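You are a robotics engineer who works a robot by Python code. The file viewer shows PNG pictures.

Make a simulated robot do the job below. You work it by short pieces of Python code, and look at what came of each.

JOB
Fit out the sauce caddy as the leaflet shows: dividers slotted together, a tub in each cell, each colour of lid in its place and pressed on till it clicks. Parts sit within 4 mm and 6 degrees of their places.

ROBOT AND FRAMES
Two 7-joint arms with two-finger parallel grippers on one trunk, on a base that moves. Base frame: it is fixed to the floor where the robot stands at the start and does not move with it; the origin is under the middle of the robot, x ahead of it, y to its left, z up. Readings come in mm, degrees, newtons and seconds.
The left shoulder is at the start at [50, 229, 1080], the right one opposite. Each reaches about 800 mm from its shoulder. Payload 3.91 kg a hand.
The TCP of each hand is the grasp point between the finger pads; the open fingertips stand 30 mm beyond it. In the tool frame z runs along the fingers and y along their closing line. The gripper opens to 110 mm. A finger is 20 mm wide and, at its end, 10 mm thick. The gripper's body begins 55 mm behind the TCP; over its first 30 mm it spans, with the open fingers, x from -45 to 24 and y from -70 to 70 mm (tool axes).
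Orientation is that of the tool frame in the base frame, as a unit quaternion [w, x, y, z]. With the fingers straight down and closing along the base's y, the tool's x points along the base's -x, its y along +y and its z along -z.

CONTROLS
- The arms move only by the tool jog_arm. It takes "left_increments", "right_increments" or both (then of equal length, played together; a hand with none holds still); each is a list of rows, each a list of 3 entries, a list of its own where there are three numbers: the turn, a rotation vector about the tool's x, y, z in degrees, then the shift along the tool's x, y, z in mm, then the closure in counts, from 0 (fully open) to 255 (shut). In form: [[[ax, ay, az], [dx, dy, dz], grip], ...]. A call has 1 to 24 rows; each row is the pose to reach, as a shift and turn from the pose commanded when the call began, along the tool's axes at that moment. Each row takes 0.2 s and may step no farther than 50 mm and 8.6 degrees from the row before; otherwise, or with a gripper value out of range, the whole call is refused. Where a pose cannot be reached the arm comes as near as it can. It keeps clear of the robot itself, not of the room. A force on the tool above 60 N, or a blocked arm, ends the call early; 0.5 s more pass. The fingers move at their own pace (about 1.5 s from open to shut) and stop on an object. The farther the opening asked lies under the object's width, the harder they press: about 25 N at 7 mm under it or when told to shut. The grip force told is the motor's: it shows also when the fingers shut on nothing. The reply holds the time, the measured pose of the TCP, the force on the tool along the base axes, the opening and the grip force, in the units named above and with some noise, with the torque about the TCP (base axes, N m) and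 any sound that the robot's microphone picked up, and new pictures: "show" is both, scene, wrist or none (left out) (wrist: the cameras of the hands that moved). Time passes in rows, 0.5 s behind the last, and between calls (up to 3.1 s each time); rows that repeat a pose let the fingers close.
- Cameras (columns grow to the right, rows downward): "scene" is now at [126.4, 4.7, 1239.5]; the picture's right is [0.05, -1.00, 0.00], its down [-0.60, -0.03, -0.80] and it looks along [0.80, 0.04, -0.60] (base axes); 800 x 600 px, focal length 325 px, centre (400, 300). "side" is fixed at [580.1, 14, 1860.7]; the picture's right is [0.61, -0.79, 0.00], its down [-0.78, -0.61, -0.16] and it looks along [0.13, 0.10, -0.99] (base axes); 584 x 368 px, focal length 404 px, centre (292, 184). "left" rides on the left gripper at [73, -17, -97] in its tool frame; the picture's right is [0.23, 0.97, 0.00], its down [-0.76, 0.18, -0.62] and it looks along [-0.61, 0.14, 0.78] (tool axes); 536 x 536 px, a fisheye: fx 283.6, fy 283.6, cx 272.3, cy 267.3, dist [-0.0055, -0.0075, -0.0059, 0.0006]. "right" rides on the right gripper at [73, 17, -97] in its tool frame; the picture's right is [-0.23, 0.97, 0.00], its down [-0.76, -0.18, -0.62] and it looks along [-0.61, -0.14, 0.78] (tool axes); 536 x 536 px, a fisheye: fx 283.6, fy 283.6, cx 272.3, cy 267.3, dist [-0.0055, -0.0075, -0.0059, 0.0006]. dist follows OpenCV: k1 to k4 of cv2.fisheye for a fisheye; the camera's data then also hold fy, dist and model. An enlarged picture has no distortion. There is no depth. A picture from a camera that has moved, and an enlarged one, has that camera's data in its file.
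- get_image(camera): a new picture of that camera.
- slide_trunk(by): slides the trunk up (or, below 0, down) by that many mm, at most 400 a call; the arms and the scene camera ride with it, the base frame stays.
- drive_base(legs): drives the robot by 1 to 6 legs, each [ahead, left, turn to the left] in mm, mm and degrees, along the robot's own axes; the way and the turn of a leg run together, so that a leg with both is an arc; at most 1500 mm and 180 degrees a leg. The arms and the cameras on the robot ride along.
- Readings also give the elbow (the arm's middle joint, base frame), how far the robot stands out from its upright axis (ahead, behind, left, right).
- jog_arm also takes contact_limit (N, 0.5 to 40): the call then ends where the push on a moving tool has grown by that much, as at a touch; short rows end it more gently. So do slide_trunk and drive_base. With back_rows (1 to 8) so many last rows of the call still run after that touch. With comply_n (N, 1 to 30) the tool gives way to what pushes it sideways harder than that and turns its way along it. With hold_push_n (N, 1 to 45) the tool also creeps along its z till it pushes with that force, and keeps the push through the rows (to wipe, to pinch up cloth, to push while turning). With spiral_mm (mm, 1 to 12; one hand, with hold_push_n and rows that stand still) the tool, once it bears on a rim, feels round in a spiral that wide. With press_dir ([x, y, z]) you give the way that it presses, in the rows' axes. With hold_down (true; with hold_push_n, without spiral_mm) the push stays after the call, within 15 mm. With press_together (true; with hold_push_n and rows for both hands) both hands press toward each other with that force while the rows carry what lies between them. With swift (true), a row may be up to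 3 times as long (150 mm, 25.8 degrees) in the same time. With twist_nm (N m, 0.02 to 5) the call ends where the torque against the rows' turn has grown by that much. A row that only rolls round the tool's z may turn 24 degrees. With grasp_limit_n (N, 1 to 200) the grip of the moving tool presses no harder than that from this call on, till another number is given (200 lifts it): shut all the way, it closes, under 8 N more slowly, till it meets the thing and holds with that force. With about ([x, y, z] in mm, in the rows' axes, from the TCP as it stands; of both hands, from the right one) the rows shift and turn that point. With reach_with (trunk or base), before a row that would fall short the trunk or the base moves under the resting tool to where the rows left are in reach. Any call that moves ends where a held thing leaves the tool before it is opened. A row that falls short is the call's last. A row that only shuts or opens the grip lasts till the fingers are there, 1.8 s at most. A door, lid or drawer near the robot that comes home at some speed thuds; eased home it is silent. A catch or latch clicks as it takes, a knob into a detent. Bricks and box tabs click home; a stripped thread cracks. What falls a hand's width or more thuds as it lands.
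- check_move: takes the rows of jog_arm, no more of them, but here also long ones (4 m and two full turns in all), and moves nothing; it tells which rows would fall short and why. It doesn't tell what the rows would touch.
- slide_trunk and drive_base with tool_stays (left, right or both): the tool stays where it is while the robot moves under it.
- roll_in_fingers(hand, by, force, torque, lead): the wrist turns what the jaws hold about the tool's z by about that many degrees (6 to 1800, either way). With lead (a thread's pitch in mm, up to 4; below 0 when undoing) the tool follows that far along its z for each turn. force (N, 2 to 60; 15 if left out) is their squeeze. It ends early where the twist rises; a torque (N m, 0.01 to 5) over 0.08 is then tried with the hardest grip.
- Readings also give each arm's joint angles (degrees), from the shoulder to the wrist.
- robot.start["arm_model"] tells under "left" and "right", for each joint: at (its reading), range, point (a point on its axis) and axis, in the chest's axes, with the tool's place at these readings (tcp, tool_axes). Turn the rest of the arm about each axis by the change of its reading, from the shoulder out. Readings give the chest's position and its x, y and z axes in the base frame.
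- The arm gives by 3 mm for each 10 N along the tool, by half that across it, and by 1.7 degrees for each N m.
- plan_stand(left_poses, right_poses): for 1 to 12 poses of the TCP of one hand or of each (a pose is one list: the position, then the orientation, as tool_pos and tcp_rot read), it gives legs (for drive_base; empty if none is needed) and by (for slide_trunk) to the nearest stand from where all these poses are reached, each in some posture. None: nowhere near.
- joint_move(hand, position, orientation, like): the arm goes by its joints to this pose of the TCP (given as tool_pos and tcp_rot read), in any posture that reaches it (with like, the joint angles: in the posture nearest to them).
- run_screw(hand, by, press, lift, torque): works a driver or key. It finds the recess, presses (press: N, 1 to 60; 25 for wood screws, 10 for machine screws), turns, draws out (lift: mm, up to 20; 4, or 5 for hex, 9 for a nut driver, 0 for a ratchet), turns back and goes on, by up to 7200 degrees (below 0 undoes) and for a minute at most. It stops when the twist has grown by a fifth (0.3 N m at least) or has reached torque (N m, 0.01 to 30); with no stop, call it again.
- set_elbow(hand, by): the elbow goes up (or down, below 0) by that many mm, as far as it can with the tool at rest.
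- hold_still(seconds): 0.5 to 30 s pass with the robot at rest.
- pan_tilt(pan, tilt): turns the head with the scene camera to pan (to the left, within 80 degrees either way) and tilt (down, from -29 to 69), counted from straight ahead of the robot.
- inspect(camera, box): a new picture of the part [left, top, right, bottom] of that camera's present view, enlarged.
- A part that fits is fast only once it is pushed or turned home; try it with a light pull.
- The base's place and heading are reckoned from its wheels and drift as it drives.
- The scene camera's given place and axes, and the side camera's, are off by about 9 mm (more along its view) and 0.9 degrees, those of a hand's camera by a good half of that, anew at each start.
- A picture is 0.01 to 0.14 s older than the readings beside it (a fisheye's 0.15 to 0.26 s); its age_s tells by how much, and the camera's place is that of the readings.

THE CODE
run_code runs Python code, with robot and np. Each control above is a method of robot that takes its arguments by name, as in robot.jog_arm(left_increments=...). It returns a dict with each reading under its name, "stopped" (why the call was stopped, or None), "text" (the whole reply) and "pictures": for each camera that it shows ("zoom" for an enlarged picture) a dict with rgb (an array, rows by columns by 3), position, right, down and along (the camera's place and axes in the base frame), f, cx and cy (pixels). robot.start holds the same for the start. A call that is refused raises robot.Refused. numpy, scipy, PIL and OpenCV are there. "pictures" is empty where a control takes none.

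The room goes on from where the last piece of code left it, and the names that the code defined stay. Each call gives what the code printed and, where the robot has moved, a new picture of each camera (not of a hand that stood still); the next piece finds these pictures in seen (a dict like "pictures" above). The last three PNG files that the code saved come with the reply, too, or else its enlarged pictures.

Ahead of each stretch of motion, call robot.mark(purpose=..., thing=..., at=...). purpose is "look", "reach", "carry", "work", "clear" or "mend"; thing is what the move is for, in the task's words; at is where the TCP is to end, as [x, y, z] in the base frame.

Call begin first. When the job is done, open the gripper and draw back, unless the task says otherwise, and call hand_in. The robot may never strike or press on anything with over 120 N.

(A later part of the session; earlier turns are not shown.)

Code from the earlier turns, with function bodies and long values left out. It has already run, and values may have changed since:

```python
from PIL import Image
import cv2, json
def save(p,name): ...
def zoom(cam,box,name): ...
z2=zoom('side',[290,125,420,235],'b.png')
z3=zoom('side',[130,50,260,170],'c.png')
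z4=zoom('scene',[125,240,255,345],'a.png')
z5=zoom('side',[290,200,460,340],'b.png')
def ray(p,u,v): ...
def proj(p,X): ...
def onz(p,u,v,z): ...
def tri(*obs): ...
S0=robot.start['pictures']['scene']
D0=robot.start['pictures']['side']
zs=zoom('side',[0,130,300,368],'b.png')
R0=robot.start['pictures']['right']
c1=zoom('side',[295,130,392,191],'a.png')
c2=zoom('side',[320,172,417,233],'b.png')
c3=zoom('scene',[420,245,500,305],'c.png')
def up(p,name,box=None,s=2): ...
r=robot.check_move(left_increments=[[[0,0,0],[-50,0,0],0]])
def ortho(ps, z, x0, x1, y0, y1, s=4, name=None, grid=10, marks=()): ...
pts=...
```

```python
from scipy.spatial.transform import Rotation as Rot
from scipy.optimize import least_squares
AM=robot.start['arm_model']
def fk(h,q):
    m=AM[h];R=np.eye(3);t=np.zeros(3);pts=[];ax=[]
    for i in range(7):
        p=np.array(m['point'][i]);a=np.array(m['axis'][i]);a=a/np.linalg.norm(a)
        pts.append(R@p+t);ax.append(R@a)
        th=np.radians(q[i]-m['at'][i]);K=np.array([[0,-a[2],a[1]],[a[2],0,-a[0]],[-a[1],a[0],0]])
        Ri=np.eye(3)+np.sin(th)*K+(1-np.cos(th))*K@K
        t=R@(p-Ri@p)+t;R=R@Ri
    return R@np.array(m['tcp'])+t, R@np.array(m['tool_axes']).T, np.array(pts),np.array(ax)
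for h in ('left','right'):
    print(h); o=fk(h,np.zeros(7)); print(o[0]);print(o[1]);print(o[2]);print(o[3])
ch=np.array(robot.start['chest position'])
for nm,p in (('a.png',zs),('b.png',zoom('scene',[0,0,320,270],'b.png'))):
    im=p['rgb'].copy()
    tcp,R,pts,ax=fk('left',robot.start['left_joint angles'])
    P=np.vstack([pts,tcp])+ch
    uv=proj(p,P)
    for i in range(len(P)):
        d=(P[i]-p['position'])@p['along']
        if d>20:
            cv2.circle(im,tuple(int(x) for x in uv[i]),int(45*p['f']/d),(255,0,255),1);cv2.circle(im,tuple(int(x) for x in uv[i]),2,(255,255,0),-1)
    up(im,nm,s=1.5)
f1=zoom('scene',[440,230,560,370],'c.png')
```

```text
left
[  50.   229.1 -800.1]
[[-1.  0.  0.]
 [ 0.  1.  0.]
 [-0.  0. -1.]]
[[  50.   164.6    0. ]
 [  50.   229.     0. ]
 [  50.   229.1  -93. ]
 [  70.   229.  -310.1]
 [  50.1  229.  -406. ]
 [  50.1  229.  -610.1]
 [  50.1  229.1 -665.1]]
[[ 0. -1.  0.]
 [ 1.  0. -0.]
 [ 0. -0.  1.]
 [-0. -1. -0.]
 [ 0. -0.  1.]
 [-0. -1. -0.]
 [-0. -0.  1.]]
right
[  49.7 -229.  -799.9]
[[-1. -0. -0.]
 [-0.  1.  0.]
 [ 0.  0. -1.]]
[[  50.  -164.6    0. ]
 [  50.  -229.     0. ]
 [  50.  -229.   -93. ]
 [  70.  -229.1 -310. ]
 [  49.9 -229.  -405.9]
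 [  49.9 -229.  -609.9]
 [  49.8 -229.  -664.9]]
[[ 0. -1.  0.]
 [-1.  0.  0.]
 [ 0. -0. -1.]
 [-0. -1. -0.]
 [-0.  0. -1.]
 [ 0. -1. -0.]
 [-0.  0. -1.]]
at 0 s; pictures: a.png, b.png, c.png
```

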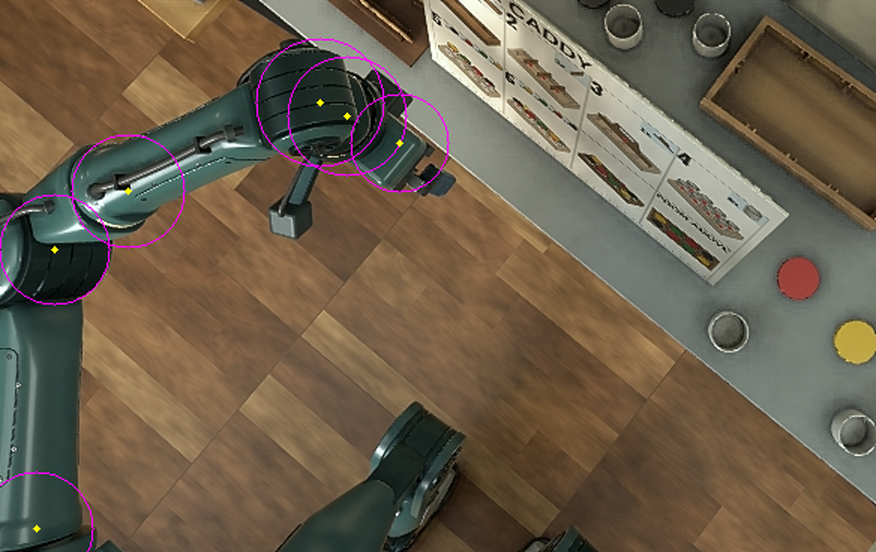

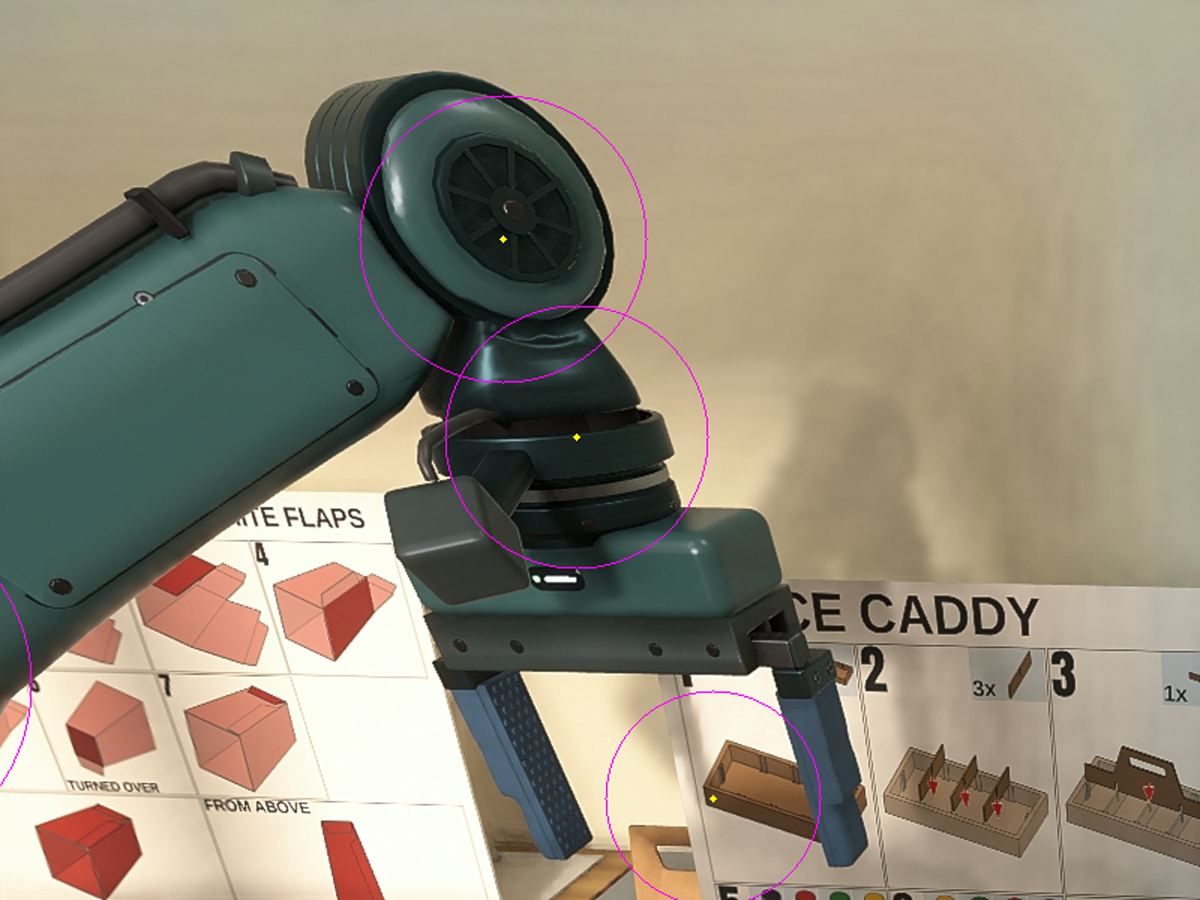

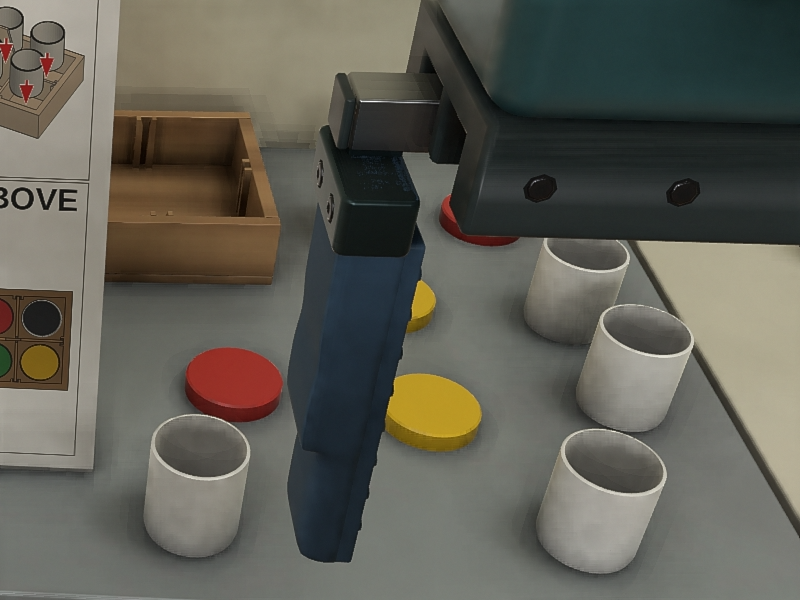

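```python
def Rdown(yaw,tilt=None):
    # yaw: heading of the tool's x (camera side) in the base frame
    c,s=np.cos(np.radians(yaw)),np.sin(np.radians(yaw))
    x=np.array([c,s,0]);z=np.array([0,0,-1.]);R=np.stack([x,np.cross(z,x),z],1)
    if tilt is not None: R=Rot.from_rotvec(np.radians(tilt)).as_matrix()@R
    return R
def Rax(a,t): return Rot.from_rotvec(np.array(a,float)*np.radians(t)).as_matrix()
def swivel(h,q):
    _,_,pts,_=fk(h,q);S,E,W=pts[1],pts[3],pts[5];n=(W-S)/np.linalg.norm(W-S)
    upv=np.array([0,0,1.])-n*n[2];upv/=np.linalg.norm(upv);out=np.cross(upv,n)*(1 if h=='left' else -1)
    return np.degrees(np.arctan2((E-S)@upv,(E-S)@out))
def ik(h,p,R,sw,q0):
    rg=np.array(AM[h]['range'])
    def f(q):
        t,Rq,pts,_=fk(h,q);S,E,W=pts[1],pts[3],pts[5];n=(W-S)/np.linalg.norm(W-S)
        upv=np.array([0,0,1.])-n*n[2];upv/=np.linalg.norm(upv);out=np.cross(upv,n)*(1 if h=='left' else -1)
        s=np.degrees(np.arctan2((E-S)@upv,(E-S)@out))
        return np.r_[t-p,np.degrees(Rot.from_matrix(R.T@Rq).as_rotvec())*3,(s-sw)*0.3]
    r=least_squares(f,np.clip(q0,rg[:,0]+.01,rg[:,1]-.01),bounds=(rg[:,0],rg[:,1]),xtol=1e-5,ftol=1e-6,max_nfev=60)
    return r.x,np.linalg.norm(r.fun[:6]),r.fun[6]/0.3
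LEAF=dict(x0=598,z0=780,x1=686,z1=1082,y0=-30,y1=395)
def dleaf(P):
    P=np.atleast_2d(P);a=np.array([LEAF['x0'],LEAF['z0']]);b=np.array([LEAF['x1'],LEAF['z1']]);d=b-a
    t=np.clip(((P[:,[0,2]]-a)@d)/(d@d),0,1);e=np.linalg.norm(P[:,[0,2]]-(a+t[:,None]*d),axis=1)
    dy=np.maximum(0,np.maximum(LEAF['y0']-P[:,1],P[:,1]-LEAF['y1']))
    return np.hypot(e,dy)
def clear(h,q,cp,CR=np.eye(3)):
    t,R,pts,_=fk(h,q);pts=pts@CR.T+cp;t=CR@t+cp;R=CR@R
    s=np.linspace(0,1,25)[:,None]
    arm=np.vstack([pts[1]+(pts[3]-pts[1])*s,pts[3]+(pts[5]-pts[3])*s,pts[5]+(t-R[:,2]*100-pts[5])*s])
    sg=-1 if h=='left' else 1
    cam=t+R@np.array([80,sg*18,-104.])
    body=np.array([t+R@np.array([x,y,z]) for x in(-45,24) for y in (-70,0,70) for z in (-55,-105)])
    return min(dleaf(arm).min()-45,dleaf(cam).min()-28,dleaf(body).min())
qL0=np.array(robot.start['left_joint angles']);qR0=np.array(robot.start['right_joint angles'])
print(swivel('left',qL0),swivel('right',qR0))
keys={'left':[('div1',(606,477,838),90),('div3',(696,477,838),90),('long',(768,477,880),90),('cadL',(817,52,832),180),('cadR',(817,-61,832),180),('cadLong',(817,-5,875),90),
 ('tub1',(825,153,850),180),('tub2',(770,237,850),180),('tub3',(860,400,850),180),('blk',(787,302,814),180),('grn',(840,470,814),180),('BR',(846,-90,865),180),('FR2',(788,-33,865),180),('FL',(787,80,860),180)],
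 'right':[('tubA',(568,-68,850),180),('tubB',(567,-240,850),180),('tubC',(660,-285,850),180),('red',(664,-97,814),180),('red2',(825,-255,814),180),('BL',(844,80,865),180),('FL2',(787,23,865),180),('FR',(789,-90,860),180)]}
import time;t0=time.time()
for bx,by,zt in [(340,0,1270)]:
  cp=np.array([bx,by,zt])
  for h in keys:
    for nm,p,yaw in keys[h]:
        q=(qL0 if h=='left' else qR0).copy();q[6]=0;o=[]
        for sw in (0,20,40,55,70):
            q,e,ds=ik(h,np.array(p)-cp,Rdown(yaw),sw,q);o.append('%4.0f%s'%(clear(h,q,cp),'!' if e>1 or abs(ds)>3 else ' '))
            if sw==55:q55=q.copy()
        print(h,nm.ljust(8),' '.join(o),q55.round())
print(time.time()-t0)
```

```text
-19.03748611679159 -14.50940511396551
left div1       44    44    44    44!   44! [  96.   87. -147.  104.   75.  -41.  -66.]
left div3       37    37    37    37!   37! [  95.   69. -147.   89.   94.  -38.  -72.]
left long       46    51    53    53!   54! [ 100.   60. -147.   80.  108.  -44.  -81.]
left cadL       -8    23    40    44!   45! [  90.   -2. -147.   69.  118.  -38.   58.]
left cadR       -9    12    23    26!   26! [  83.  -19. -147.   49.  128.  -47.   56.]
left cadLong    20    46    57    60    60! [  95.  -10. -147.   68.  127.  -42.  -32.]
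left tub1       -8    28    49    56!   56! [  94.   13. -147.   78.  113.  -37.   52.]
left tub2      -38    -9    10    12!   12! [  96.   31. -147.   94.   93.  -36.   59.]
left tub3       -5    16    35    47    47! [  89.   37. -147.   59.  128.  -43.    6.]
left blk       -43   -30    -4     5!    5! [  90.   35. -147.   83.  100.  -33.   42.]
left grn        14    18    22    24    25! [  79.   41. -142.   47.  133.  -44.   -9.]
left BR         11    25    34    37!   40! [  81.  -23. -143.   34.  130.  -57.   49.]
left FR2         7    28    29    29    29! [  95.  -14. -147.   70.  125.  -40.   65.]
left FL         -4    24    25    25!   25! [  97.    4. -147.   85.  110.  -36.   67.]
right tubA       21    21    21    20!   20! [  93.   -2. -147.  122. -126.   42.  -42.]
right tubB      142   142   142!  142!  142! [  86.   51. -147.  131. -140.   51.  -80.]
right tubC      185   185   185   185!  185! [  95.   52. -147.  116. -117.   42. -106.]
right red         1     1     1     2!    2! [  90.    9. -147.  105. -112.   36.  -72.]
right red2      203   203   203   203!  203! [  88.   25. -147.   74.  -69.   35. -141.]
right BL         21    32    40    43!   43! [  83.  -22. -147.   38.  -46.   54. -131.]
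right FL2        24    24    24    24    24! [  95.  -13. -147.   72.  -57.   39. -114.]
right FR         41    41    41    41!   41! [  97.    5. -147.   85.  -71.   36. -114.]
6.435191631317139
at 0 s; pictures: none, as the robot has not moved
```

```python
def zm(cam,box): return robot.inspect(camera=cam,box=[float(b) for b in box])['pictures']['zoom']
tiles=[]
for u0,v0 in [(130,55),(130,105),(195,55),(235,105),(295,130),(320,172),(380,205),(320,230),(375,255),(290,255),(340,285),(160,85),(270,190)]:
    tiles.append(zm('side',[u0,v0,u0+97,v0+61]))
allside=[D0,z2,z3,z5]+tiles
objs0={'tA':(314,272,832),'tB':(370,317,832),'tC':(406,298,832),'tD':(420,274,832),'tE':(405,225,832),'tF':(307,144,832),'tG':(269,140,832),'tH':(243,77,832),
 'r1':(344,250,792),'r2':(430,239,792),'y1':(369,277,792),'y2':(389,249,792),'k1':(291,128,792),'k2':(256,125,792),'g1':(263,97,792),'g2':(220,75,792)}
ims=[];ozoom={}
for k,(u,v,z) in objs0.items():
    p=zm('side',[u-48.5,v-30.5,u+48.5,v+30.5]);ozoom[k]=p
    c=onz(D0,u,v,z).round()
    im=ortho(p,z,c[0]-35,c[0]+35,c[1]-35,c[1]+35,4,grid=0)
    cv2.circle(im,(140,140),int(4*(22.3 if k[0]=='t' else 24)),(255,0,255),1);cv2.putText(im,k+' %d %d'%(c[0],c[1]),(4,14),0,0.5,(255,255,0),1)
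    ims.append(im)
Image.fromarray(np.vstack([np.hstack(ims[i*4:i*4+4]) for i in range(4)])).save('a.png')
t1=zm('scene',[425,305,505,365]);save(t1,'b.png')
t2=zm('scene',[490,305,570,365]);save(t2,'c.png')
```

```text
at 0 s; pictures: a.png, b.png, c.png
```

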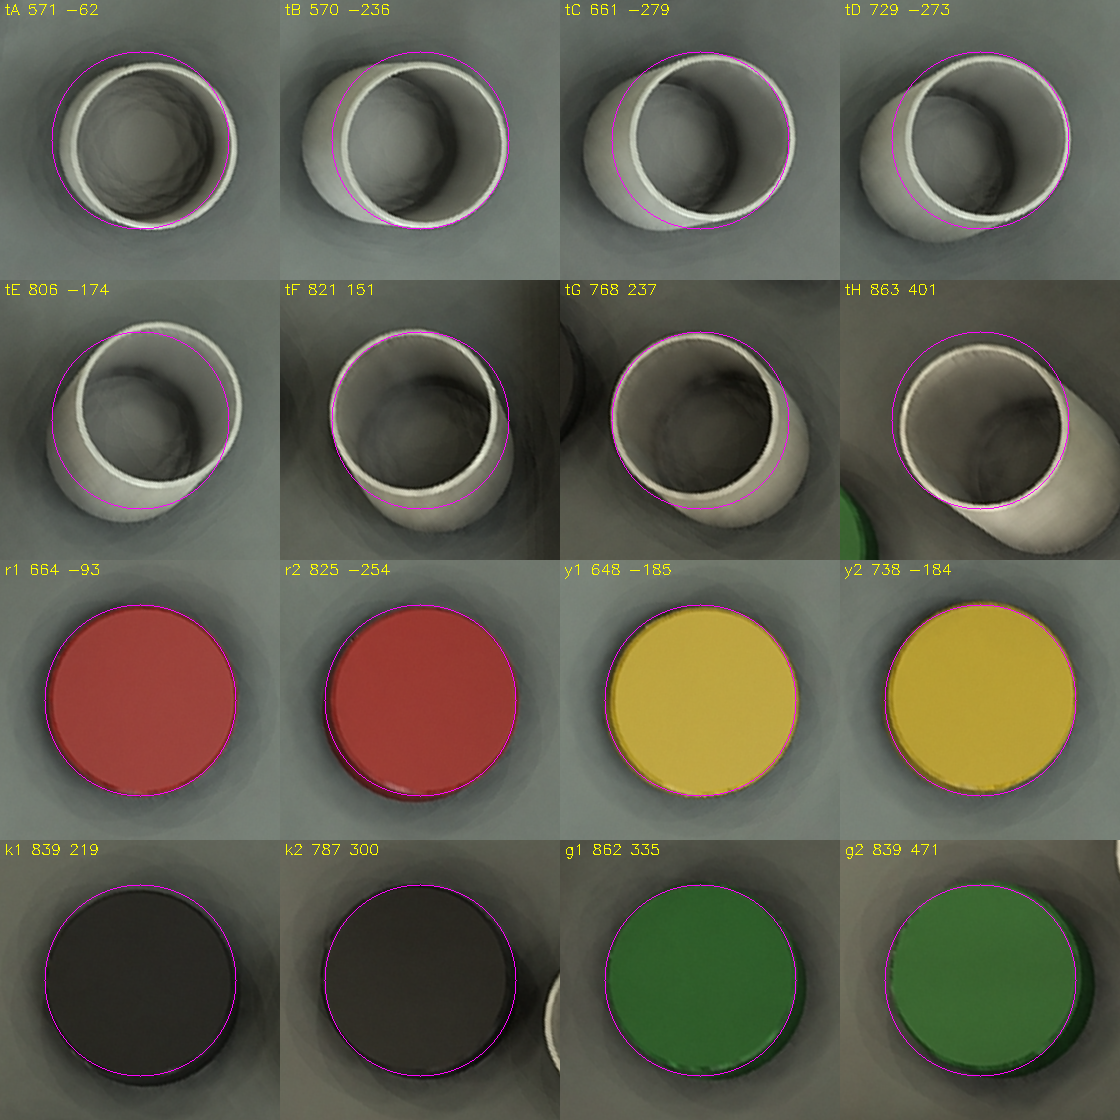

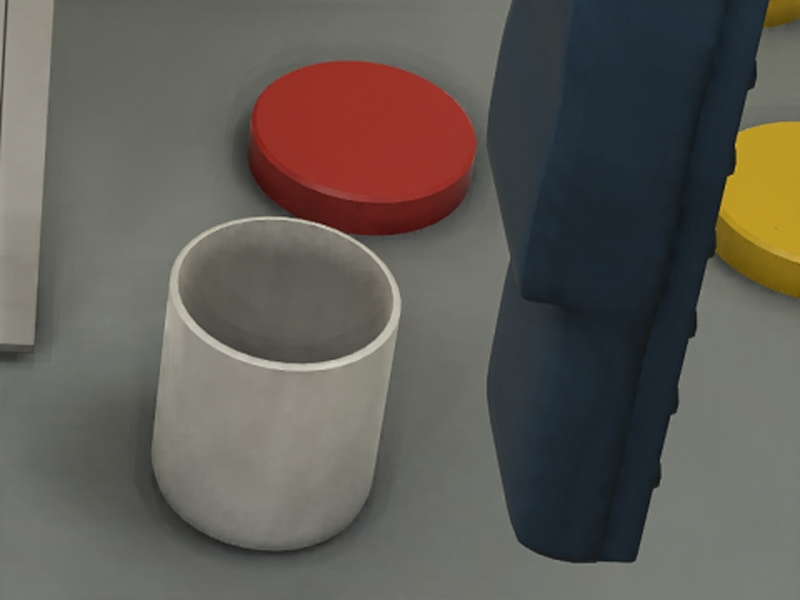

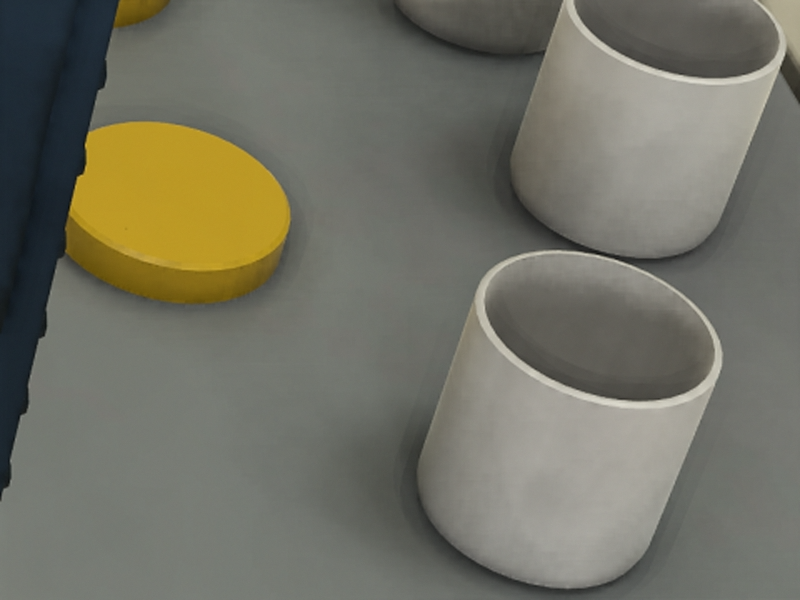

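```python
from scipy.ndimage import map_coordinates
def samp(p,P,ch=None):
    uv=proj(p,P)-0.5
    im=p.get('_f')
    if im is None: im=p['_f']=cv2.GaussianBlur(p['rgb'].astype(np.float32),(0,0),0.7)
    return np.stack([map_coordinates(im[...,c],[uv[:,1],uv[:,0]],order=1,mode='nearest') for c in range(3)],1)
AN=np.linspace(0,2*np.pi,120,endpoint=False)
def circ(c,r,z,an=AN): return np.stack([c[0]+r*np.cos(an),c[1]+r*np.sin(an),np.full(len(an),z)],1)
def fit_rim(p,c,z,r=20.2,rng=6,an=AN,w=1.6):
    def sc(x,y,rr): return (2*samp(p,circ((x,y),rr,z,an))-samp(p,circ((x,y),rr+w,z,an))-samp(p,circ((x,y),rr-w,z,an))).mean(1).clip(-20,60).mean()
    best=np.array([c[0],c[1],r])
    for step,n in ((1,rng),(0.25,4),(0.08,3)):
        g=[(sc(best[0]+i*step,best[1]+j*step,best[2]),best[0]+i*step,best[1]+j*step) for i in range(-n,n+1) for j in range(-n,n+1)]
        s,best[0],best[1]=max(g)
        if step<1: s,best[2]=max((sc(best[0],best[1],best[2]+i*step),best[2]+i*step) for i in range(-4,5))
    return best,s
def fit_disc(p,c,z,r=23.5,rng=5,an=AN,w=0.7):
    def sc(x,y,rr): return np.linalg.norm(samp(p,circ((x,y),rr+w,z,an))-samp(p,circ((x,y),rr-w,z,an)),axis=1).clip(0,45).mean()
    best=np.array([c[0],c[1],r])
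    for step,n in ((1,rng),(0.25,4),(0.08,3)):
        g=[(sc(best[0]+i*step,best[1]+j*step,best[2]),best[0]+i*step,best[1]+j*step) for i in range(-n,n+1) for j in range(-n,n+1)]
        s,best[0],best[1]=max(g)
    return best,s
side_px={}
for k,(u,v,z) in objs0.items():
    c=onz(D0,u,v,z)
    if k[0]=='t': b,s=fit_rim(ozoom[k],c,z)
    else:
        a0=np.arctan2(c[1]-14,c[0]-580); b,s=fit_disc(ozoom[k],c,z-1,an=a0+np.linspace(-1.7,1.7,80))
    side_px[k]=proj(D0,[b[0],b[1],z if k[0]=='t' else z-1])[0]
    print(k,b,round(s,1))
# heights
def height(p,top,bot,ztop):
    T=onz(p,*top,ztop);o,d=ray(p,*bot);t=((T-o)[:2]@d[:2])/(d[:2]@d[:2]);return ztop-(o+t*d)[2]
print('tub h',height(t1,(300,372),(278,550),832),height(t2,(632,408),(575,588),832),'lid h',height(t1,(375,200),(371,235),792),height(t2,(197,269),(190,304),792))
print('caddy h',height(c3,(521,375),(500,514),820.5),'floor',height(c3,(521,375),(502,494),820.5))
print('div h',height(z4,(473,429),(499,506),827))
```

```text
tA [569.9 -65.3  20.2] 60.0
tB [ 569.1 -237.    20.2] 60.0
tC [ 662.  -282.    20.2] 60.0
tD [ 729.7 -274.8   20.2] 60.0
tE [ 810.  -178.6   20.2] 60.0
tF [823.2 153.   20.2] 60.0
tG [769.2 238.6  20.2] 60.0
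tH [861.4 400.   20.2] 60.0
r1 [664.5 -93.7  23.5] 45.0
r2 [ 825.4 -255.2   23.5] 45.0
y1 [ 648.4 -186.3   23.5] 45.0
y2 [ 739.7 -184.4   23.5] 45.0
k1 [838.4 219.6  23.5] 34.5
k2 [787.8 302.   23.5] 36.2
g1 [862.5 334.6  23.5] 27.9
g2 [840.5 469.7  23.5] 29.3
tub h 45.932848373603974 45.11411924497884 lid h 9.694759651481036 9.48961244446673
caddy h 39.84995956343619 floor 34.00465750770604
div h 34.30555297992464
at 0 s; pictures: none, as the robot has not moved
```

```python
robot.mark(purpose='reach',thing='dividers in the rack',at=[522,282,1231])
r=robot.slide_trunk(by=195);print(r['text']);last=r
zr=zoom('right',[170,0,430,130],'a.png')
```

```text
t: 3.0
left_tool_pos: [523.4, 282.3, 1230.9]
left_tcp_rot: [0.0, -0.001, 1.0, 0.001]
left_wrist_force: [-0.5, 0.3, -0.3]
left_wrist_torque: [-0.01, 0.02, 0.02]
left_finger_gap: 110.0
left_finger_force: 0.1
left_joint angles: [92.8, 42.2, -66.2, 78.1, 86.6, -115.5, 35.6]
left_elbow: [289.1, 426.5, 1294.6]
right_tool_pos: [331.5, -121.9, 1250.5]
right_tcp_rot: [-0.001, 0.001, 1.0, 0.0]
right_wrist_force: [-0.6, -0.8, -0.3]
right_wrist_torque: [0.01, -0.02, -0.02]
right_finger_gap: 110.2
right_finger_force: 0.1
right_joint angles: [94.8, 34.4, -60.6, 119.0, -69.4, 115.5, -89.6]
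right_elbow: [313.7, -390.4, 1303.9]
trunk travel left (down, up): [-495.0, 8.0]
robot x, y, heading: [2.1, 1.6, -0.2]
stands out: [571.0, 295.0, 495.0, 459.0]
chest position: [0.0, -0.2, 1272.0]
chest axes: [[1.0, 0.0, -0.0001], [0.0, 1.0, 0.0], [0.0001, 0.0, 1.0]]
head pan, tilt: [2.8, 37.0]
at 3 s; pictures: scene, right, left, side, a.png
```

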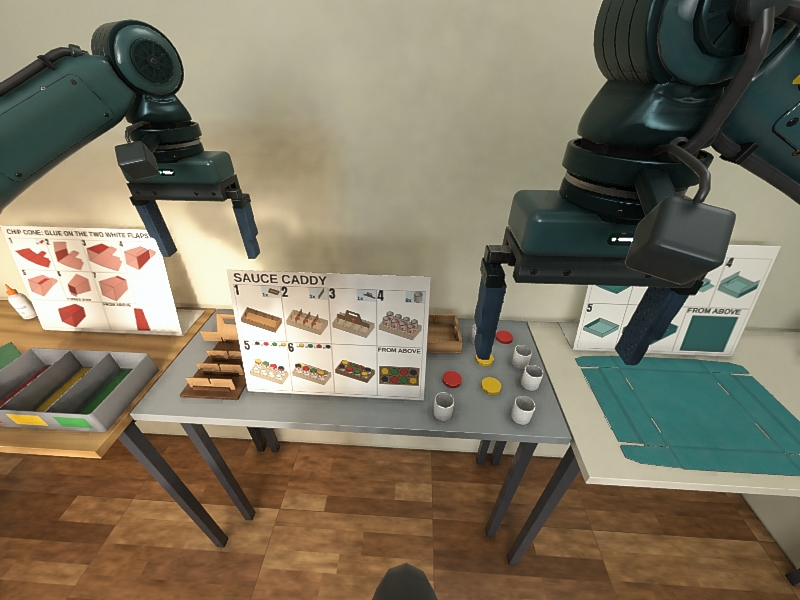

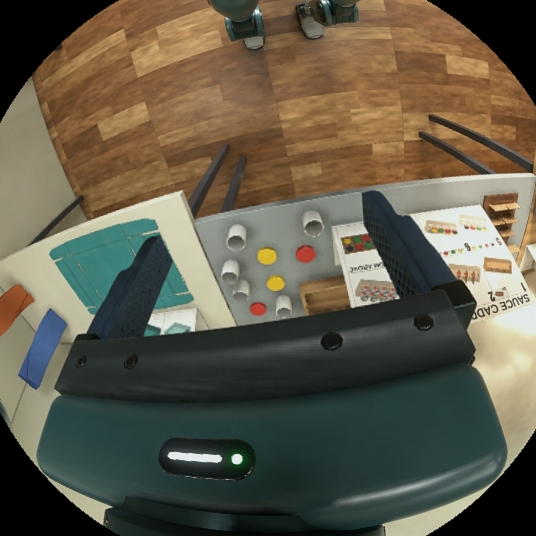

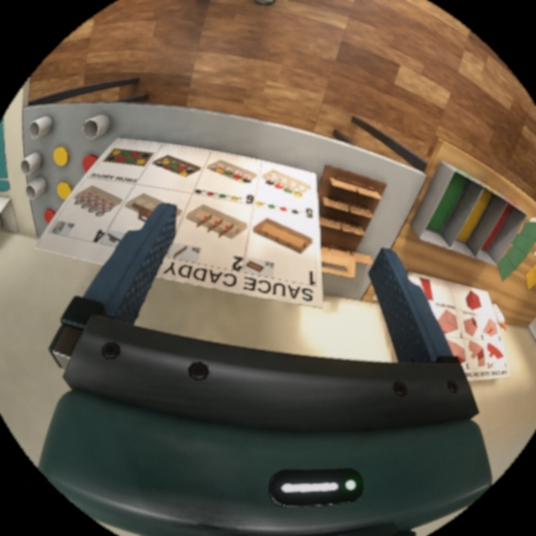

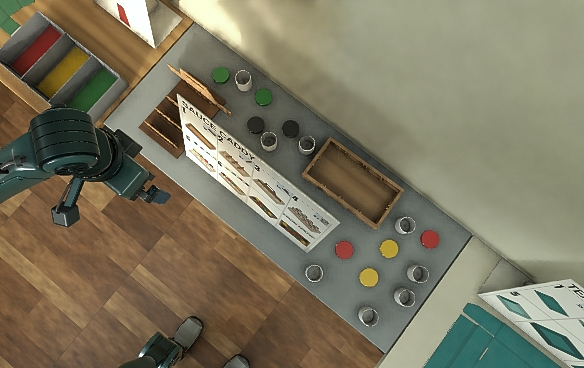

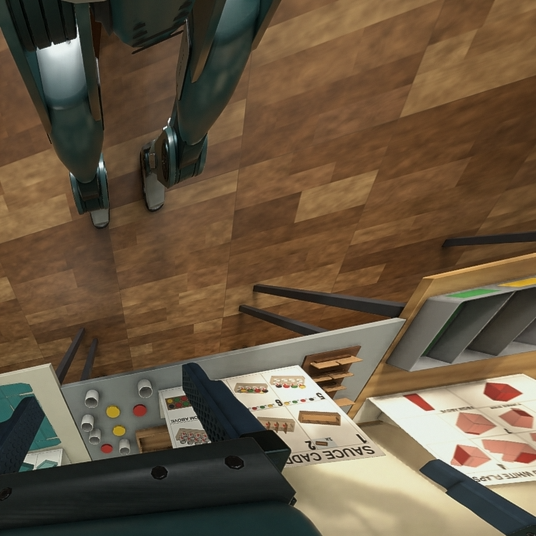

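```python
S1=seen['scene'];R1=seen['right'];L1=seen['left'];D1=seen['side']
print({a:b for a,b in zr.items() if a!='rgb'})
print('knee L',tri((zr,185,183),(D1,165,340)))
print('toe L',tri((zr,154,211),(D1,199,318)), 'toe R',tri((zr,102,227),(D1,244,356)))
for nm,u,v in [('kneeR',92,212),('thighR',82,178),('hipR',55,45),('pelvis',150,50),('thighL',195,140)]:
    print(nm,[onz(zr,u,v,z).round() for z in (500,650,780,900,1000)])
print('leaf TR',tri((S0,437,177),(S1,431,277),(z5,199,59),(L1,37,243)))
print('leaf TL',tri((S1,227,269),(z3,238,135),(L1,323,306)))
lf=zm('scene',[215,255,445,410]);save(lf,'a.png')
nb=zm('scene',[120,270,240,360]);save(nb,'b.png')
keys={'left':[('div1',(606,477,838),90),('div3',(696,477,838),90),('cadL',(817,52,832),180),('cadR',(817,-61,832),180),
 ('tub2',(770,237,850),180),('blk',(787,302,814),180),('BR',(846,-90,865),180),('FL',(787,80,860),180)],
 'right':[('tubB',(567,-240,850),180),('BL',(844,80,865),180),('FL2',(787,23,865),180)]}
for bx,by,zt in [(380,0,1272),(400,0,1272)]:
  cp=np.array([bx,by,zt]);print(cp)
  for h in keys:
    for nm,p,yaw in keys[h]:
        q=(qL0 if h=='left' else qR0).copy();q[6]=0;o=[]
        for sw in (0,15,30,45):
            q,e,ds=ik(h,np.array(p)-cp,Rdown(yaw),sw,q);o.append('%4.0f%s'%(clear(h,q,cp),'!' if e>1 or abs(ds)>3 else ' '))
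        print(h,nm.ljust(8),' '.join(o),q.round())
```

```text
{'position': array([ 259.9, -105. , 1347.5]), 'right': array([0.2, 1. , 0. ]), 'down': array([ 0.8, -0.2,  0.6]), 'along': array([ 0.6, -0.1, -0.8]), 'f': 195.6, 'cx': 116.3, 'cy': 419.3, 'age_s': 0.181}
knee L (array([116. , 146.2, 488.7]), [20.8, 20.8])
toe L (array([ 96.5, 141. , -31.4]), [21.1, 21.1]) toe R (array([ 106.7, -118.1,   38.7]), [20.5, 20.5])
kneeR [array([ 126., -147.,  500.]), array([ 150., -139.,  650.]), array([ 170., -133.,  780.]), array([ 189., -127.,  900.]), array([ 205., -122., 1000.])]
thighR [array([  57., -154.,  500.]), array([  93., -145.,  650.]), array([ 124., -138.,  780.]), array([ 153., -131.,  900.]), array([ 177., -125., 1000.])]
hipR [array([-135., -149.,  500.]), array([ -65., -141.,  650.]), array([  -5., -134.,  780.]), array([  51., -128.,  900.]), array([  98., -123., 1000.])]
pelvis [array([-82.,  53., 500.]), array([-22.,  25., 650.]), array([ 31.,   1., 780.]), array([ 79., -21., 900.]), array([ 120.,  -40., 1000.])]
thighL [array([ 63., 152., 500.]), array([ 98., 107., 650.]), array([128.,  67., 780.]), array([156.,  31., 900.]), array([ 179.,    1., 1000.])]
leaf TR (array([ 680.6,  -27.9, 1075.4]), [4.2, 3.3, 2.5, 5.2])
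leaf TL (array([ 684.3,  388.2, 1081.8]), [2.4, 1.0, 3.0])
[ 380    0 1272]
left div1       44!   44!   44!   44  [-14.  94. -42. 108.  70. -36. -62.]
left div3       37    37    37    37! [  96.   76. -147.   96.   85.  -39.  -68.]
left cadL       10    38    53    61  [  90.    2. -142.   80.  102.  -39.   72.]
left cadR       15    35    46    50  [  85.  -16. -142.   62.  115.  -44.   69.]
left tub2      -34    -8    11    12  [  96.   35. -147.  103.   81.  -37.   70.]
left blk       -43   -32    -7    13  [  89.   42. -145.   92.   86.  -35.   53.]
left BR         33    52    63    69  [  86.  -20. -141.   51.  123.  -51.   61.]
left FL         11    25    25    25  [  96.    8. -143.   94.   94.  -38.   81.]
right tubB      142   142   142   142! [  80.   54. -147.  135. -149.   56.  -76.]
right BL         51    59    66    71  [  87.  -18. -140.   55.  -59.   50. -118.]
right FL2        24    24    24    24  [  94.   -8. -140.   82.  -74.   41.  -99.]
[ 400    0 1272]
left div1       45!   44!   44!   44  [ 38.  95. -95. 110.  67. -36. -62.]
left div3       37    37    37    37! [  96.   80. -147.   99.   80.  -39.  -67.]
left cadL       21    49    62    62  [  90.    2. -143.   85.   98.  -37.   78.]
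left cadR       28    48    57    60  [  87.  -16. -142.   67.  112.  -42.   75.]
left tub2      -31    -4    12    12  [  96.   37. -147.  107.   75.  -38.   75.]
left blk       -44   -28    -2    18  [  89.   43. -146.   96.   80.  -35.   58.]
left BR         45    66    77    81  [  88.  -19. -140.   58.  120.  -49.   67.]
left FL         19    25    25    25  [  96.    8. -143.   98.   89.  -37.   87.]
right tubB      142   142   142   142! [  77.   55. -147.  137. -154.   58.  -74.]
right BL         64    72    78    78  [  89.  -17. -140.   61.  -62.   48. -112.]
right FL2        24    24    24    24  [  95.   -8. -140.   86.  -78.   40.  -94.]
at 3 s; pictures: a.png, b.png
```

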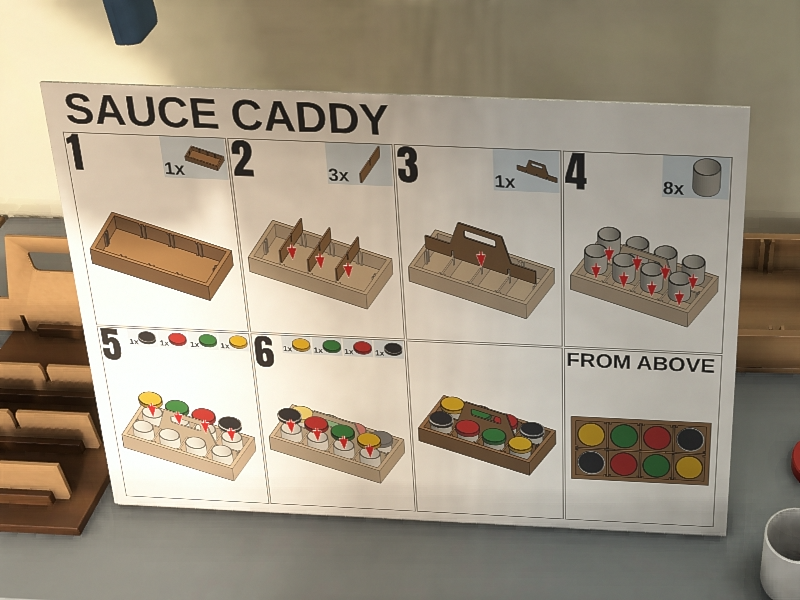

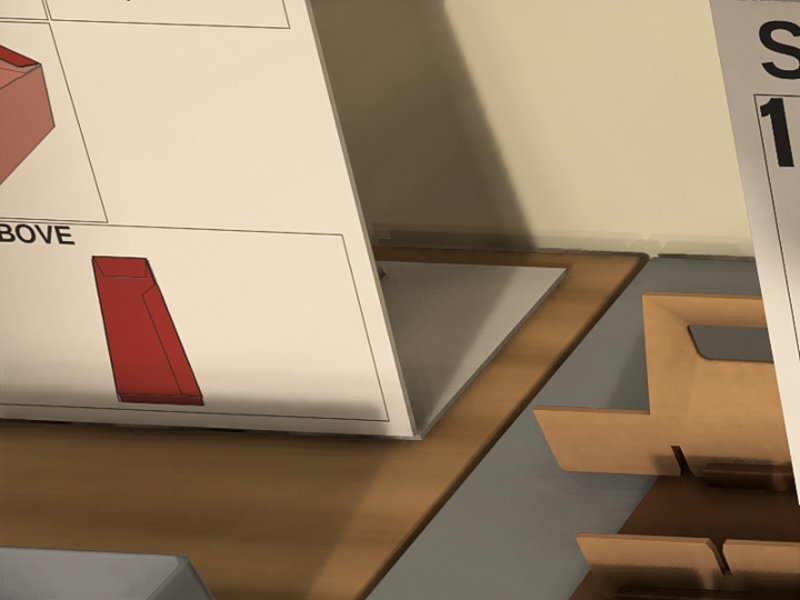

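```python
from scipy.optimize import lsq_linear
def jac(h,q):
    t,R,pts,ax=fk(h,q)
    return t,R,np.vstack([np.cross(ax,t-pts).T,ax.T*200])*np.pi/180
def track(h,q,p,R,it=6,m=1.0):
    rg=np.array(AM[h]['range']);q=np.array(q,float)
    for _ in range(it):
        t,Rq,J=jac(h,q)
        e=np.r_[p-t,Rot.from_matrix(R@Rq.T).as_rotvec()*200]
        if np.linalg.norm(e)<0.05: break
        lo=np.minimum(rg[:,0]+m-q,0)-1e-6;hi=np.maximum(rg[:,1]-m-q,0)+1e-6
        q=q+lsq_linear(np.vstack([J,0.15*np.eye(7)]),np.r_[e,np.zeros(7)],bounds=(lo,hi),method='bvls').x
    t,Rq,J=jac(h,q)
    return q,np.linalg.norm(np.r_[p-t,Rot.from_matrix(R@Rq.T).as_rotvec()*200])
def simpath(h,q,poses,cp,show=True,n=8):
    out=[]
    for (p0,R0_),(p1,R1_) in zip(poses[:-1],poses[1:]):
        rv=Rot.from_matrix(R1_@R0_.T).as_rotvec();cm=1e9;em=0
        for s in np.linspace(0,1,n+1)[1:]:
            q,e=track(h,q,np.array(p0)+(np.array(p1)-np.array(p0))*s-cp,Rot.from_rotvec(rv*s).as_matrix()@R0_)
            cm=min(cm,clear(h,q,cp));em=max(em,e)
        if show: print(np.array(p1).round(),'q',q.round(),'sw %.0f clr %.0f err %.1f'%(swivel(h,q),cm,em))
    return q
cp=np.array([380,10,1272.])
for sw in (0,15,25,32,38,42):
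    q,e,ds=ik('left',np.array([606,477,930])-cp,Rdown(90),sw,[10,75,-60,110,70,-36,-62]);print(sw,q.round(),e.round(1),ds.round(1))
for sw in (25,38):
    q,e,ds=ik('left',np.array([606,477,930])-cp,Rdown(90),sw,[10,75,-60,110,70,-36,-62])
    print('start',q.round())
    P=[((606,477,930),Rdown(90)),((606,477,838),Rdown(90)),((630,477,960),Rdown(90)),((810,477,960),Rdown(100)),((830,330,950),Rdown(135)),((825,150,920),Rdown(180)),((817,-61,880),Rdown(180)),((817,-61,832),Rdown(180))]
    q=simpath('left',q,P+P[::-1][1:],cp)
```

```text
0 [ 119.  119. -140.  122.   66.  -78.  -79.] 0.0 0.0
15 [  96.  110. -126.  122.   71.  -65.  -73.] 0.0 0.0
25 [  71.  106. -107.  122.   74.  -57.  -70.] 0.0 0.0
32 [ 48. 105. -89. 122.  76. -51. -68.] 0.0 0.0
38 [ 29. 106. -74. 122.  78. -46. -67.] 0.0 0.0
42 [ 17. 107. -65. 122.  79. -42. -66.] 0.0 0.0
start [  71.  106. -107.  122.   74.  -57.  -70.]
[606 477 838] q [  65.   92. -119.  110.   67.  -41.  -62.] sw 39 clr 38 err 0.0
[630 477 960] q [  75.  105. -103.  121.   78.  -64.  -72.] sw 19 clr 41 err 0.0
[810 477 960] q [ 79.  74. -98.  89.  87. -71. -65.] sw 12 clr 30 err 0.0
[830 330 950] q [ 78.  60. -99.  98.  81. -72.  -5.] sw 8 clr 52 err 0.0
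[825 150 920] q [ 73.  35. -97.  96.  74. -75.  64.] sw 1 clr 42 err 0.0
[817 -61 880] q [ 68.  -2. -98.  67.  71. -75.  73.] sw -7 clr 27 err 0.0
[817 -61 832] q [  63.   -4. -100.   59.   69.  -70.   70.] sw -8 clr 0 err 0.0
[817 -61 880] q [ 68.  -2. -98.  67.  71. -75.  73.] sw -7 clr 4 err 0.0
[825 150 920] q [ 73.  35. -97.  96.  74. -75.  64.] sw 1 clr 32 err 0.0
[830 330 950] q [ 79.  60. -99.  98.  81. -72.  -5.] sw 9 clr 42 err 0.0
[810 477 960] q [ 80.  74. -99.  89.  87. -71. -65.] sw 12 clr 52 err 0.0
[630 477 960] q [  75.  105. -104.  121.   78.  -64.  -72.] sw 18 clr 30 err 0.0
[606 477 838] q [  67.   92. -120.  110.   67.  -41.  -62.] sw 39 clr 42 err 0.0
[606 477 930] q [  73.  106. -109.  122.   74.  -57.  -71.] sw 24 clr 37 err 0.0
start [ 29. 106. -74. 122.  78. -46. -67.]
[606 477 838] q [ 25.  92. -79. 110.  67. -39. -61.] sw 41 clr 38 err 0.0
[630 477 960] q [ 32. 106. -69. 121.  83. -53. -69.] sw 32 clr 41 err 0.0
[810 477 960] q [ 45.  72. -55.  89.  77. -81. -66.] sw -3 clr 30 err 0.0
[830 330 950] q [ 47.  56. -57.  98.  67. -89. -10.] sw -14 clr 23 err 0.0
[825 150 920] q [ 45.  30. -59.  96.  53. -97.  53.] sw -32 clr -35 err 0.0
[817 -61 880] q [ 49.  -4. -69.  67.  43. -92.  62.] sw -42 clr -44 err 0.0
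[817 -61 832] q [ 46.  -6. -71.  59.  41. -85.  60.] sw -43 clr -45 err 0.0
[817 -61 880] q [ 49.  -4. -69.  67.  43. -92.  62.] sw -42 clr -45 err 0.0
[825 150 920] q [ 45.  30. -59.  96.  53. -97.  53.] sw -32 clr -44 err 0.0
[830 330 950] q [ 47.  56. -57.  98.  67. -89. -10.] sw -14 clr -28 err 0.0
[810 477 960] q [ 45.  72. -56.  89.  77. -81. -66.] sw -2 clr 29 err 0.0
[630 477 960] q [ 31. 106. -67. 121.  83. -52. -69.] sw 32 clr 30 err 0.0
[606 477 838] q [ 23.  92. -78. 110.  67. -39. -61.] sw 41 clr 42 err 0.0
[606 477 930] q [ 27. 106. -72. 122.  78. -45. -67.] sw 39 clr 37 err 0.0
at 3 s; pictures: none, as the robot has not moved
```

```python
def ikj3(h,p,R,j3,q0):
    rg=np.array(AM[h]['range'])
    def f(q):
        t,Rq,_,_=fk(h,q);return np.r_[t-p,np.degrees(Rot.from_matrix(R.T@Rq).as_rotvec())*3,(q[2]-j3)*0.3]
    r=least_squares(f,np.clip(q0,rg[:,0]+.01,rg[:,1]-.01),bounds=(rg[:,0],rg[:,1]),max_nfev=80);return r.x,np.linalg.norm(r.fun[:6])
cp=np.array([360,10,1272.])
qLr,e=ikj3('left',np.array([606,477,930])-cp,Rdown(90),-135,[100,105,-135,120,70,-70,-75]);print(qLr,e,swivel('left',qLr))
P=[((606,477,930),Rdown(90)),((606,477,838),Rdown(90)),((630,477,960),Rdown(90)),((810,477,960),Rdown(100)),((830,330,950),Rdown(135)),((825,150,920),Rdown(180)),((817,-61,880),Rdown(180)),((817,-61,832),Rdown(180))]
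q=simpath('left',qLr,P,cp)
qRr,e=ikj3('right',np.array([720,-290,930])-cp,Rdown(225),-135,[95,45,-135,110,-100,45,-60]);print(qRr,e,swivel('right',qRr))
P=[((720,-290,930),Rdown(225)),((730,-275,845),Rdown(225)),((730,-275,900),Rdown(225)),((845,-90,900),Rdown(180)),((845,-90,850),Rdown(180)),((845,-90,900),Rdown(180)),((640,-200,900),Rdown(240)),((569,-237,870),Rdown(270)),((569,-237,845),Rdown(270)),((600,-150,880),Rdown(270)),((570,-65,870),Rdown(270)),((570,-65,845),Rdown(270)),((680,-150,900),Rdown(270)),((820,-120,930),Rdown(200)),((845,80,900),Rdown(180)),((845,80,860),Rdown(180))]
q=simpath('right',qRr,P,cp)
for h,q1 in (('left',qLr),('right',qRr)):
    q0=np.array(last[h+'_joint angles'])
    for s in np.linspace(0,1,6):
        t,R,pts,_=fk(h,q0+(q1-q0)*s);print(h,(t+[0,0,1272]).round(),(pts[3]+[0,0,1272]).round(),R[:,2].round(1))
```

```text
[ 108.5  108.6 -135.   119.1   70.6  -69.5  -73.7] 6.565421322159658e-13 9.963052901768968
[606 477 838] q [  95.   90. -146.  107.   69.  -42.  -63.] sw 37 clr 38 err 0.0
[630 477 960] q [ 104.  105. -126.  119.   76.  -72.  -73.] sw 9 clr 41 err 0.0
[810 477 960] q [ 101.   67. -128.   84.   98.  -63.  -67.] sw 24 clr 30 err 0.0
[830 330 950] q [  99.   52. -128.   93.   95.  -59.   -7.] sw 26 clr 52 err 0.0
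[825 150 920] q [  93.   27. -125.   92.   92.  -56.   63.] sw 27 clr 42 err 0.0
[817 -61 880] q [  81.   -8. -120.   62.   96.  -61.   70.] sw 21 clr 45 err 0.0
[817 -61 832] q [  74.  -11. -122.   53.   94.  -58.   67.] sw 19 clr 23 err 0.0
[ 101.2   62.1 -135.   117.1 -102.4   56.6 -168.4] 1.1890557929934456e-13 25.375647177484478
[ 730 -275  845] q [  87.   51. -135.  105. -108.   46. -163.] sw 32 clr 175 err 0.0
[ 730 -275  900] q [  96.   56. -135.  112. -104.   52. -165.] sw 28 clr 170 err 0.0
[845 -90 900] q [  86.   20. -119.   81.  -89.   59. -118.] sw 22 clr 78 err 0.0
[845 -90 850] q [  80.   17. -121.   75.  -91.   55. -120.] sw 23 clr 80 err 0.0
[845 -90 900] q [  86.   20. -119.   81.  -89.   59. -118.] sw 22 clr 78 err 0.0
[ 640 -200  900] q [  95.   47. -141.  130. -121.   53. -148.] sw 29 clr 62 err 0.0
[ 569 -237  870] q [  86.   56. -146.  136. -143.   56. -171.] sw 32 clr 118 err 3.5
[ 569 -237  845] q [  82.   55. -146.  132. -144.   53. -171.] sw 34 clr 161 err 3.0
[ 600 -150  880] q [  83.   38. -134.  132. -130.   61. -163.] sw 20 clr 76 err 0.0
[570 -65 870] q [  74.   20. -126.  127. -130.   69. -150.] sw 6 clr 0 err 0.0
[570 -65 845] q [  71.   20. -128.  123. -132.   67. -151.] sw 6 clr 1 err 0.0
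[ 680 -150  900] q [ 103.   26. -146.  122. -110.   42. -171.] sw 42 clr 4 err 0.7
[ 820 -120  930] q [ 100.   22. -134.   93.  -80.   50. -136.] sw 36 clr 43 err 0.0
[845  80 900] q [  86.  -11. -126.   56.  -71.   59. -117.] sw 31 clr 49 err 0.0
[845  80 860] q [  80.  -13. -128.   48.  -72.   57. -120.] sw 30 clr 52 err 0.0
left [ 524.  282. 1230.] [ 291.  424. 1292.] [ 0. -0. -1.]
left [ 509.  366. 1187.] [ 240.  473. 1295.] [ 0.1  0.1 -1. ]
left [ 468.  442. 1131.] [ 179.  511. 1291.] [ 0.1  0.2 -1. ]
left [ 403.  494. 1066.] [ 112.  533. 1279.] [ 0.   0.2 -1. ]
left [324. 505. 995.] [  41.  539. 1259.] [-0.   0.2 -1. ]
left [246. 467. 930.] [ -27.  527. 1231.] [ 0.  0. -1.]
right [ 331. -122. 1249.] [ 314. -390. 1304.] [-0. -0. -1.]
right [ 361. -129. 1189.] [ 298. -413. 1304.] [-0.  0. -1.]
right [ 385. -155. 1124.] [ 280. -436. 1302.] [-0.  0. -1.]
right [ 397. -197. 1056.] [ 258. -458. 1298.] [ 0. -0. -1.]
right [ 389. -248.  991.] [ 234. -478. 1294.] [ 0. -0. -1.]
right [ 360. -300.  930.] [ 207. -496. 1289.] [ 0. -0. -1.]
at 3 s; pictures: none, as the robot has not moved
```

```python
def quat(R):
    x,y,z,w=Rot.from_matrix(R).as_quat();return [float(w),float(x),float(y),float(z)]
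def q2R(q): return Rot.from_quat([q[1],q[2],q[3],q[0]]).as_matrix()
robot.mark(purpose='reach',thing='first cross divider',at=[246,467,930])
r=robot.joint_move(hand='left',position=[246,467,930],orientation=quat(Rdown(90)),like=[float(x) for x in qLr]);print(r['text']);last=r
qRr,e=ikj3('right',np.array([720,-290,940])-cp,Rdown(180),-135,[95,45,-135,110,-100,45,-100]);print(qRr,e)
robot.mark(purpose='reach',thing='tubs on the right, clear of the caddy',at=[360,-300,940])
r=robot.joint_move(hand='right',position=[360,-300,940],orientation=quat(Rdown(180)),like=[float(x) for x in qRr]);print(r['text']);last=r
```

```text
t: 5.8
left_tool_pos: [246.2, 466.3, 930.0]
left_tcp_rot: [-0.002, 0.708, 0.707, 0.001]
left_wrist_force: [0.1, 0.8, -0.2]
left_wrist_torque: [0.0, 0.03, -0.03]
left_finger_gap: 110.0
left_finger_force: 0.1
left_joint angles: [100.2, 106.3, -129.3, 119.2, 71.8, -66.2, -72.2]
left_elbow: [-19.6, 531.1, 1247.4]
right_tool_pos: [331.4, -121.9, 1251.0]
right_tcp_rot: [0.0, 0.001, 1.0, 0.0]
right_wrist_force: [-0.6, 0.3, 0.0]
right_wrist_torque: [-0.03, 0.0, 0.01]
right_finger_gap: 110.2
right_finger_force: 0.1
right_joint angles: [94.9, 34.3, -60.6, 118.8, -69.3, 115.6, -89.6]
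right_elbow: [314.2, -388.0, 1306.2]
trunk travel left (down, up): [-495.0, 8.0]
robot x, y, heading: [2.1, 1.6, -0.2]
stands out: [386.0, 295.0, 592.0, 459.0]
chest position: [-0.2, 0.3, 1271.5]
chest axes: [[1.0, 0.0, 0.0], [0.0, 1.0, 0.0], [0.0, 0.0, 1.0]]
head pan, tilt: [2.8, 37.0]
[ 103.    62.8 -135.   118.1 -101.4   57.9 -123.9] 2.8139155663663895e-13
t: 8.4
left_tool_pos: [246.4, 466.4, 930.0]
left_tcp_rot: [-0.002, 0.707, 0.707, 0.0]
left_wrist_force: [-0.6, 0.8, -0.1]
left_wrist_torque: [-0.01, -0.02, -0.01]
left_finger_gap: 110.0
left_finger_force: 0.0
left_joint angles: [103.8, 106.9, -132.2, 119.0, 71.1, -67.2, -72.4]
left_elbow: [-22.3, 529.4, 1244.0]
right_tool_pos: [359.4, -301.3, 939.7]
right_tcp_rot: [0.0, 0.0, 1.0, 0.001]
right_wrist_force: [0.2, 0.3, 0.7]
right_wrist_torque: [0.01, 0.01, -0.01]
right_finger_gap: 110.2
right_finger_force: 0.1
right_joint angles: [99.2, 64.2, -130.6, 117.8, -102.5, 59.6, -124.6]
right_elbow: [195.0, -503.2, 1285.8]
trunk travel left (down, up): [-495.0, 8.0]
robot x, y, heading: [2.1, 1.6, -0.2]
stands out: [408.0, 295.0, 592.0, 573.0]
chest position: [-0.8, 0.6, 1273.8]
chest axes: [[1.0, 0.0, 0.0], [0.0, 1.0, 0.0001], [0.0, -0.0001, 1.0]]
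head pan, tilt: [2.8, 37.0]
at 8 s; pictures: scene, right, left, side
```

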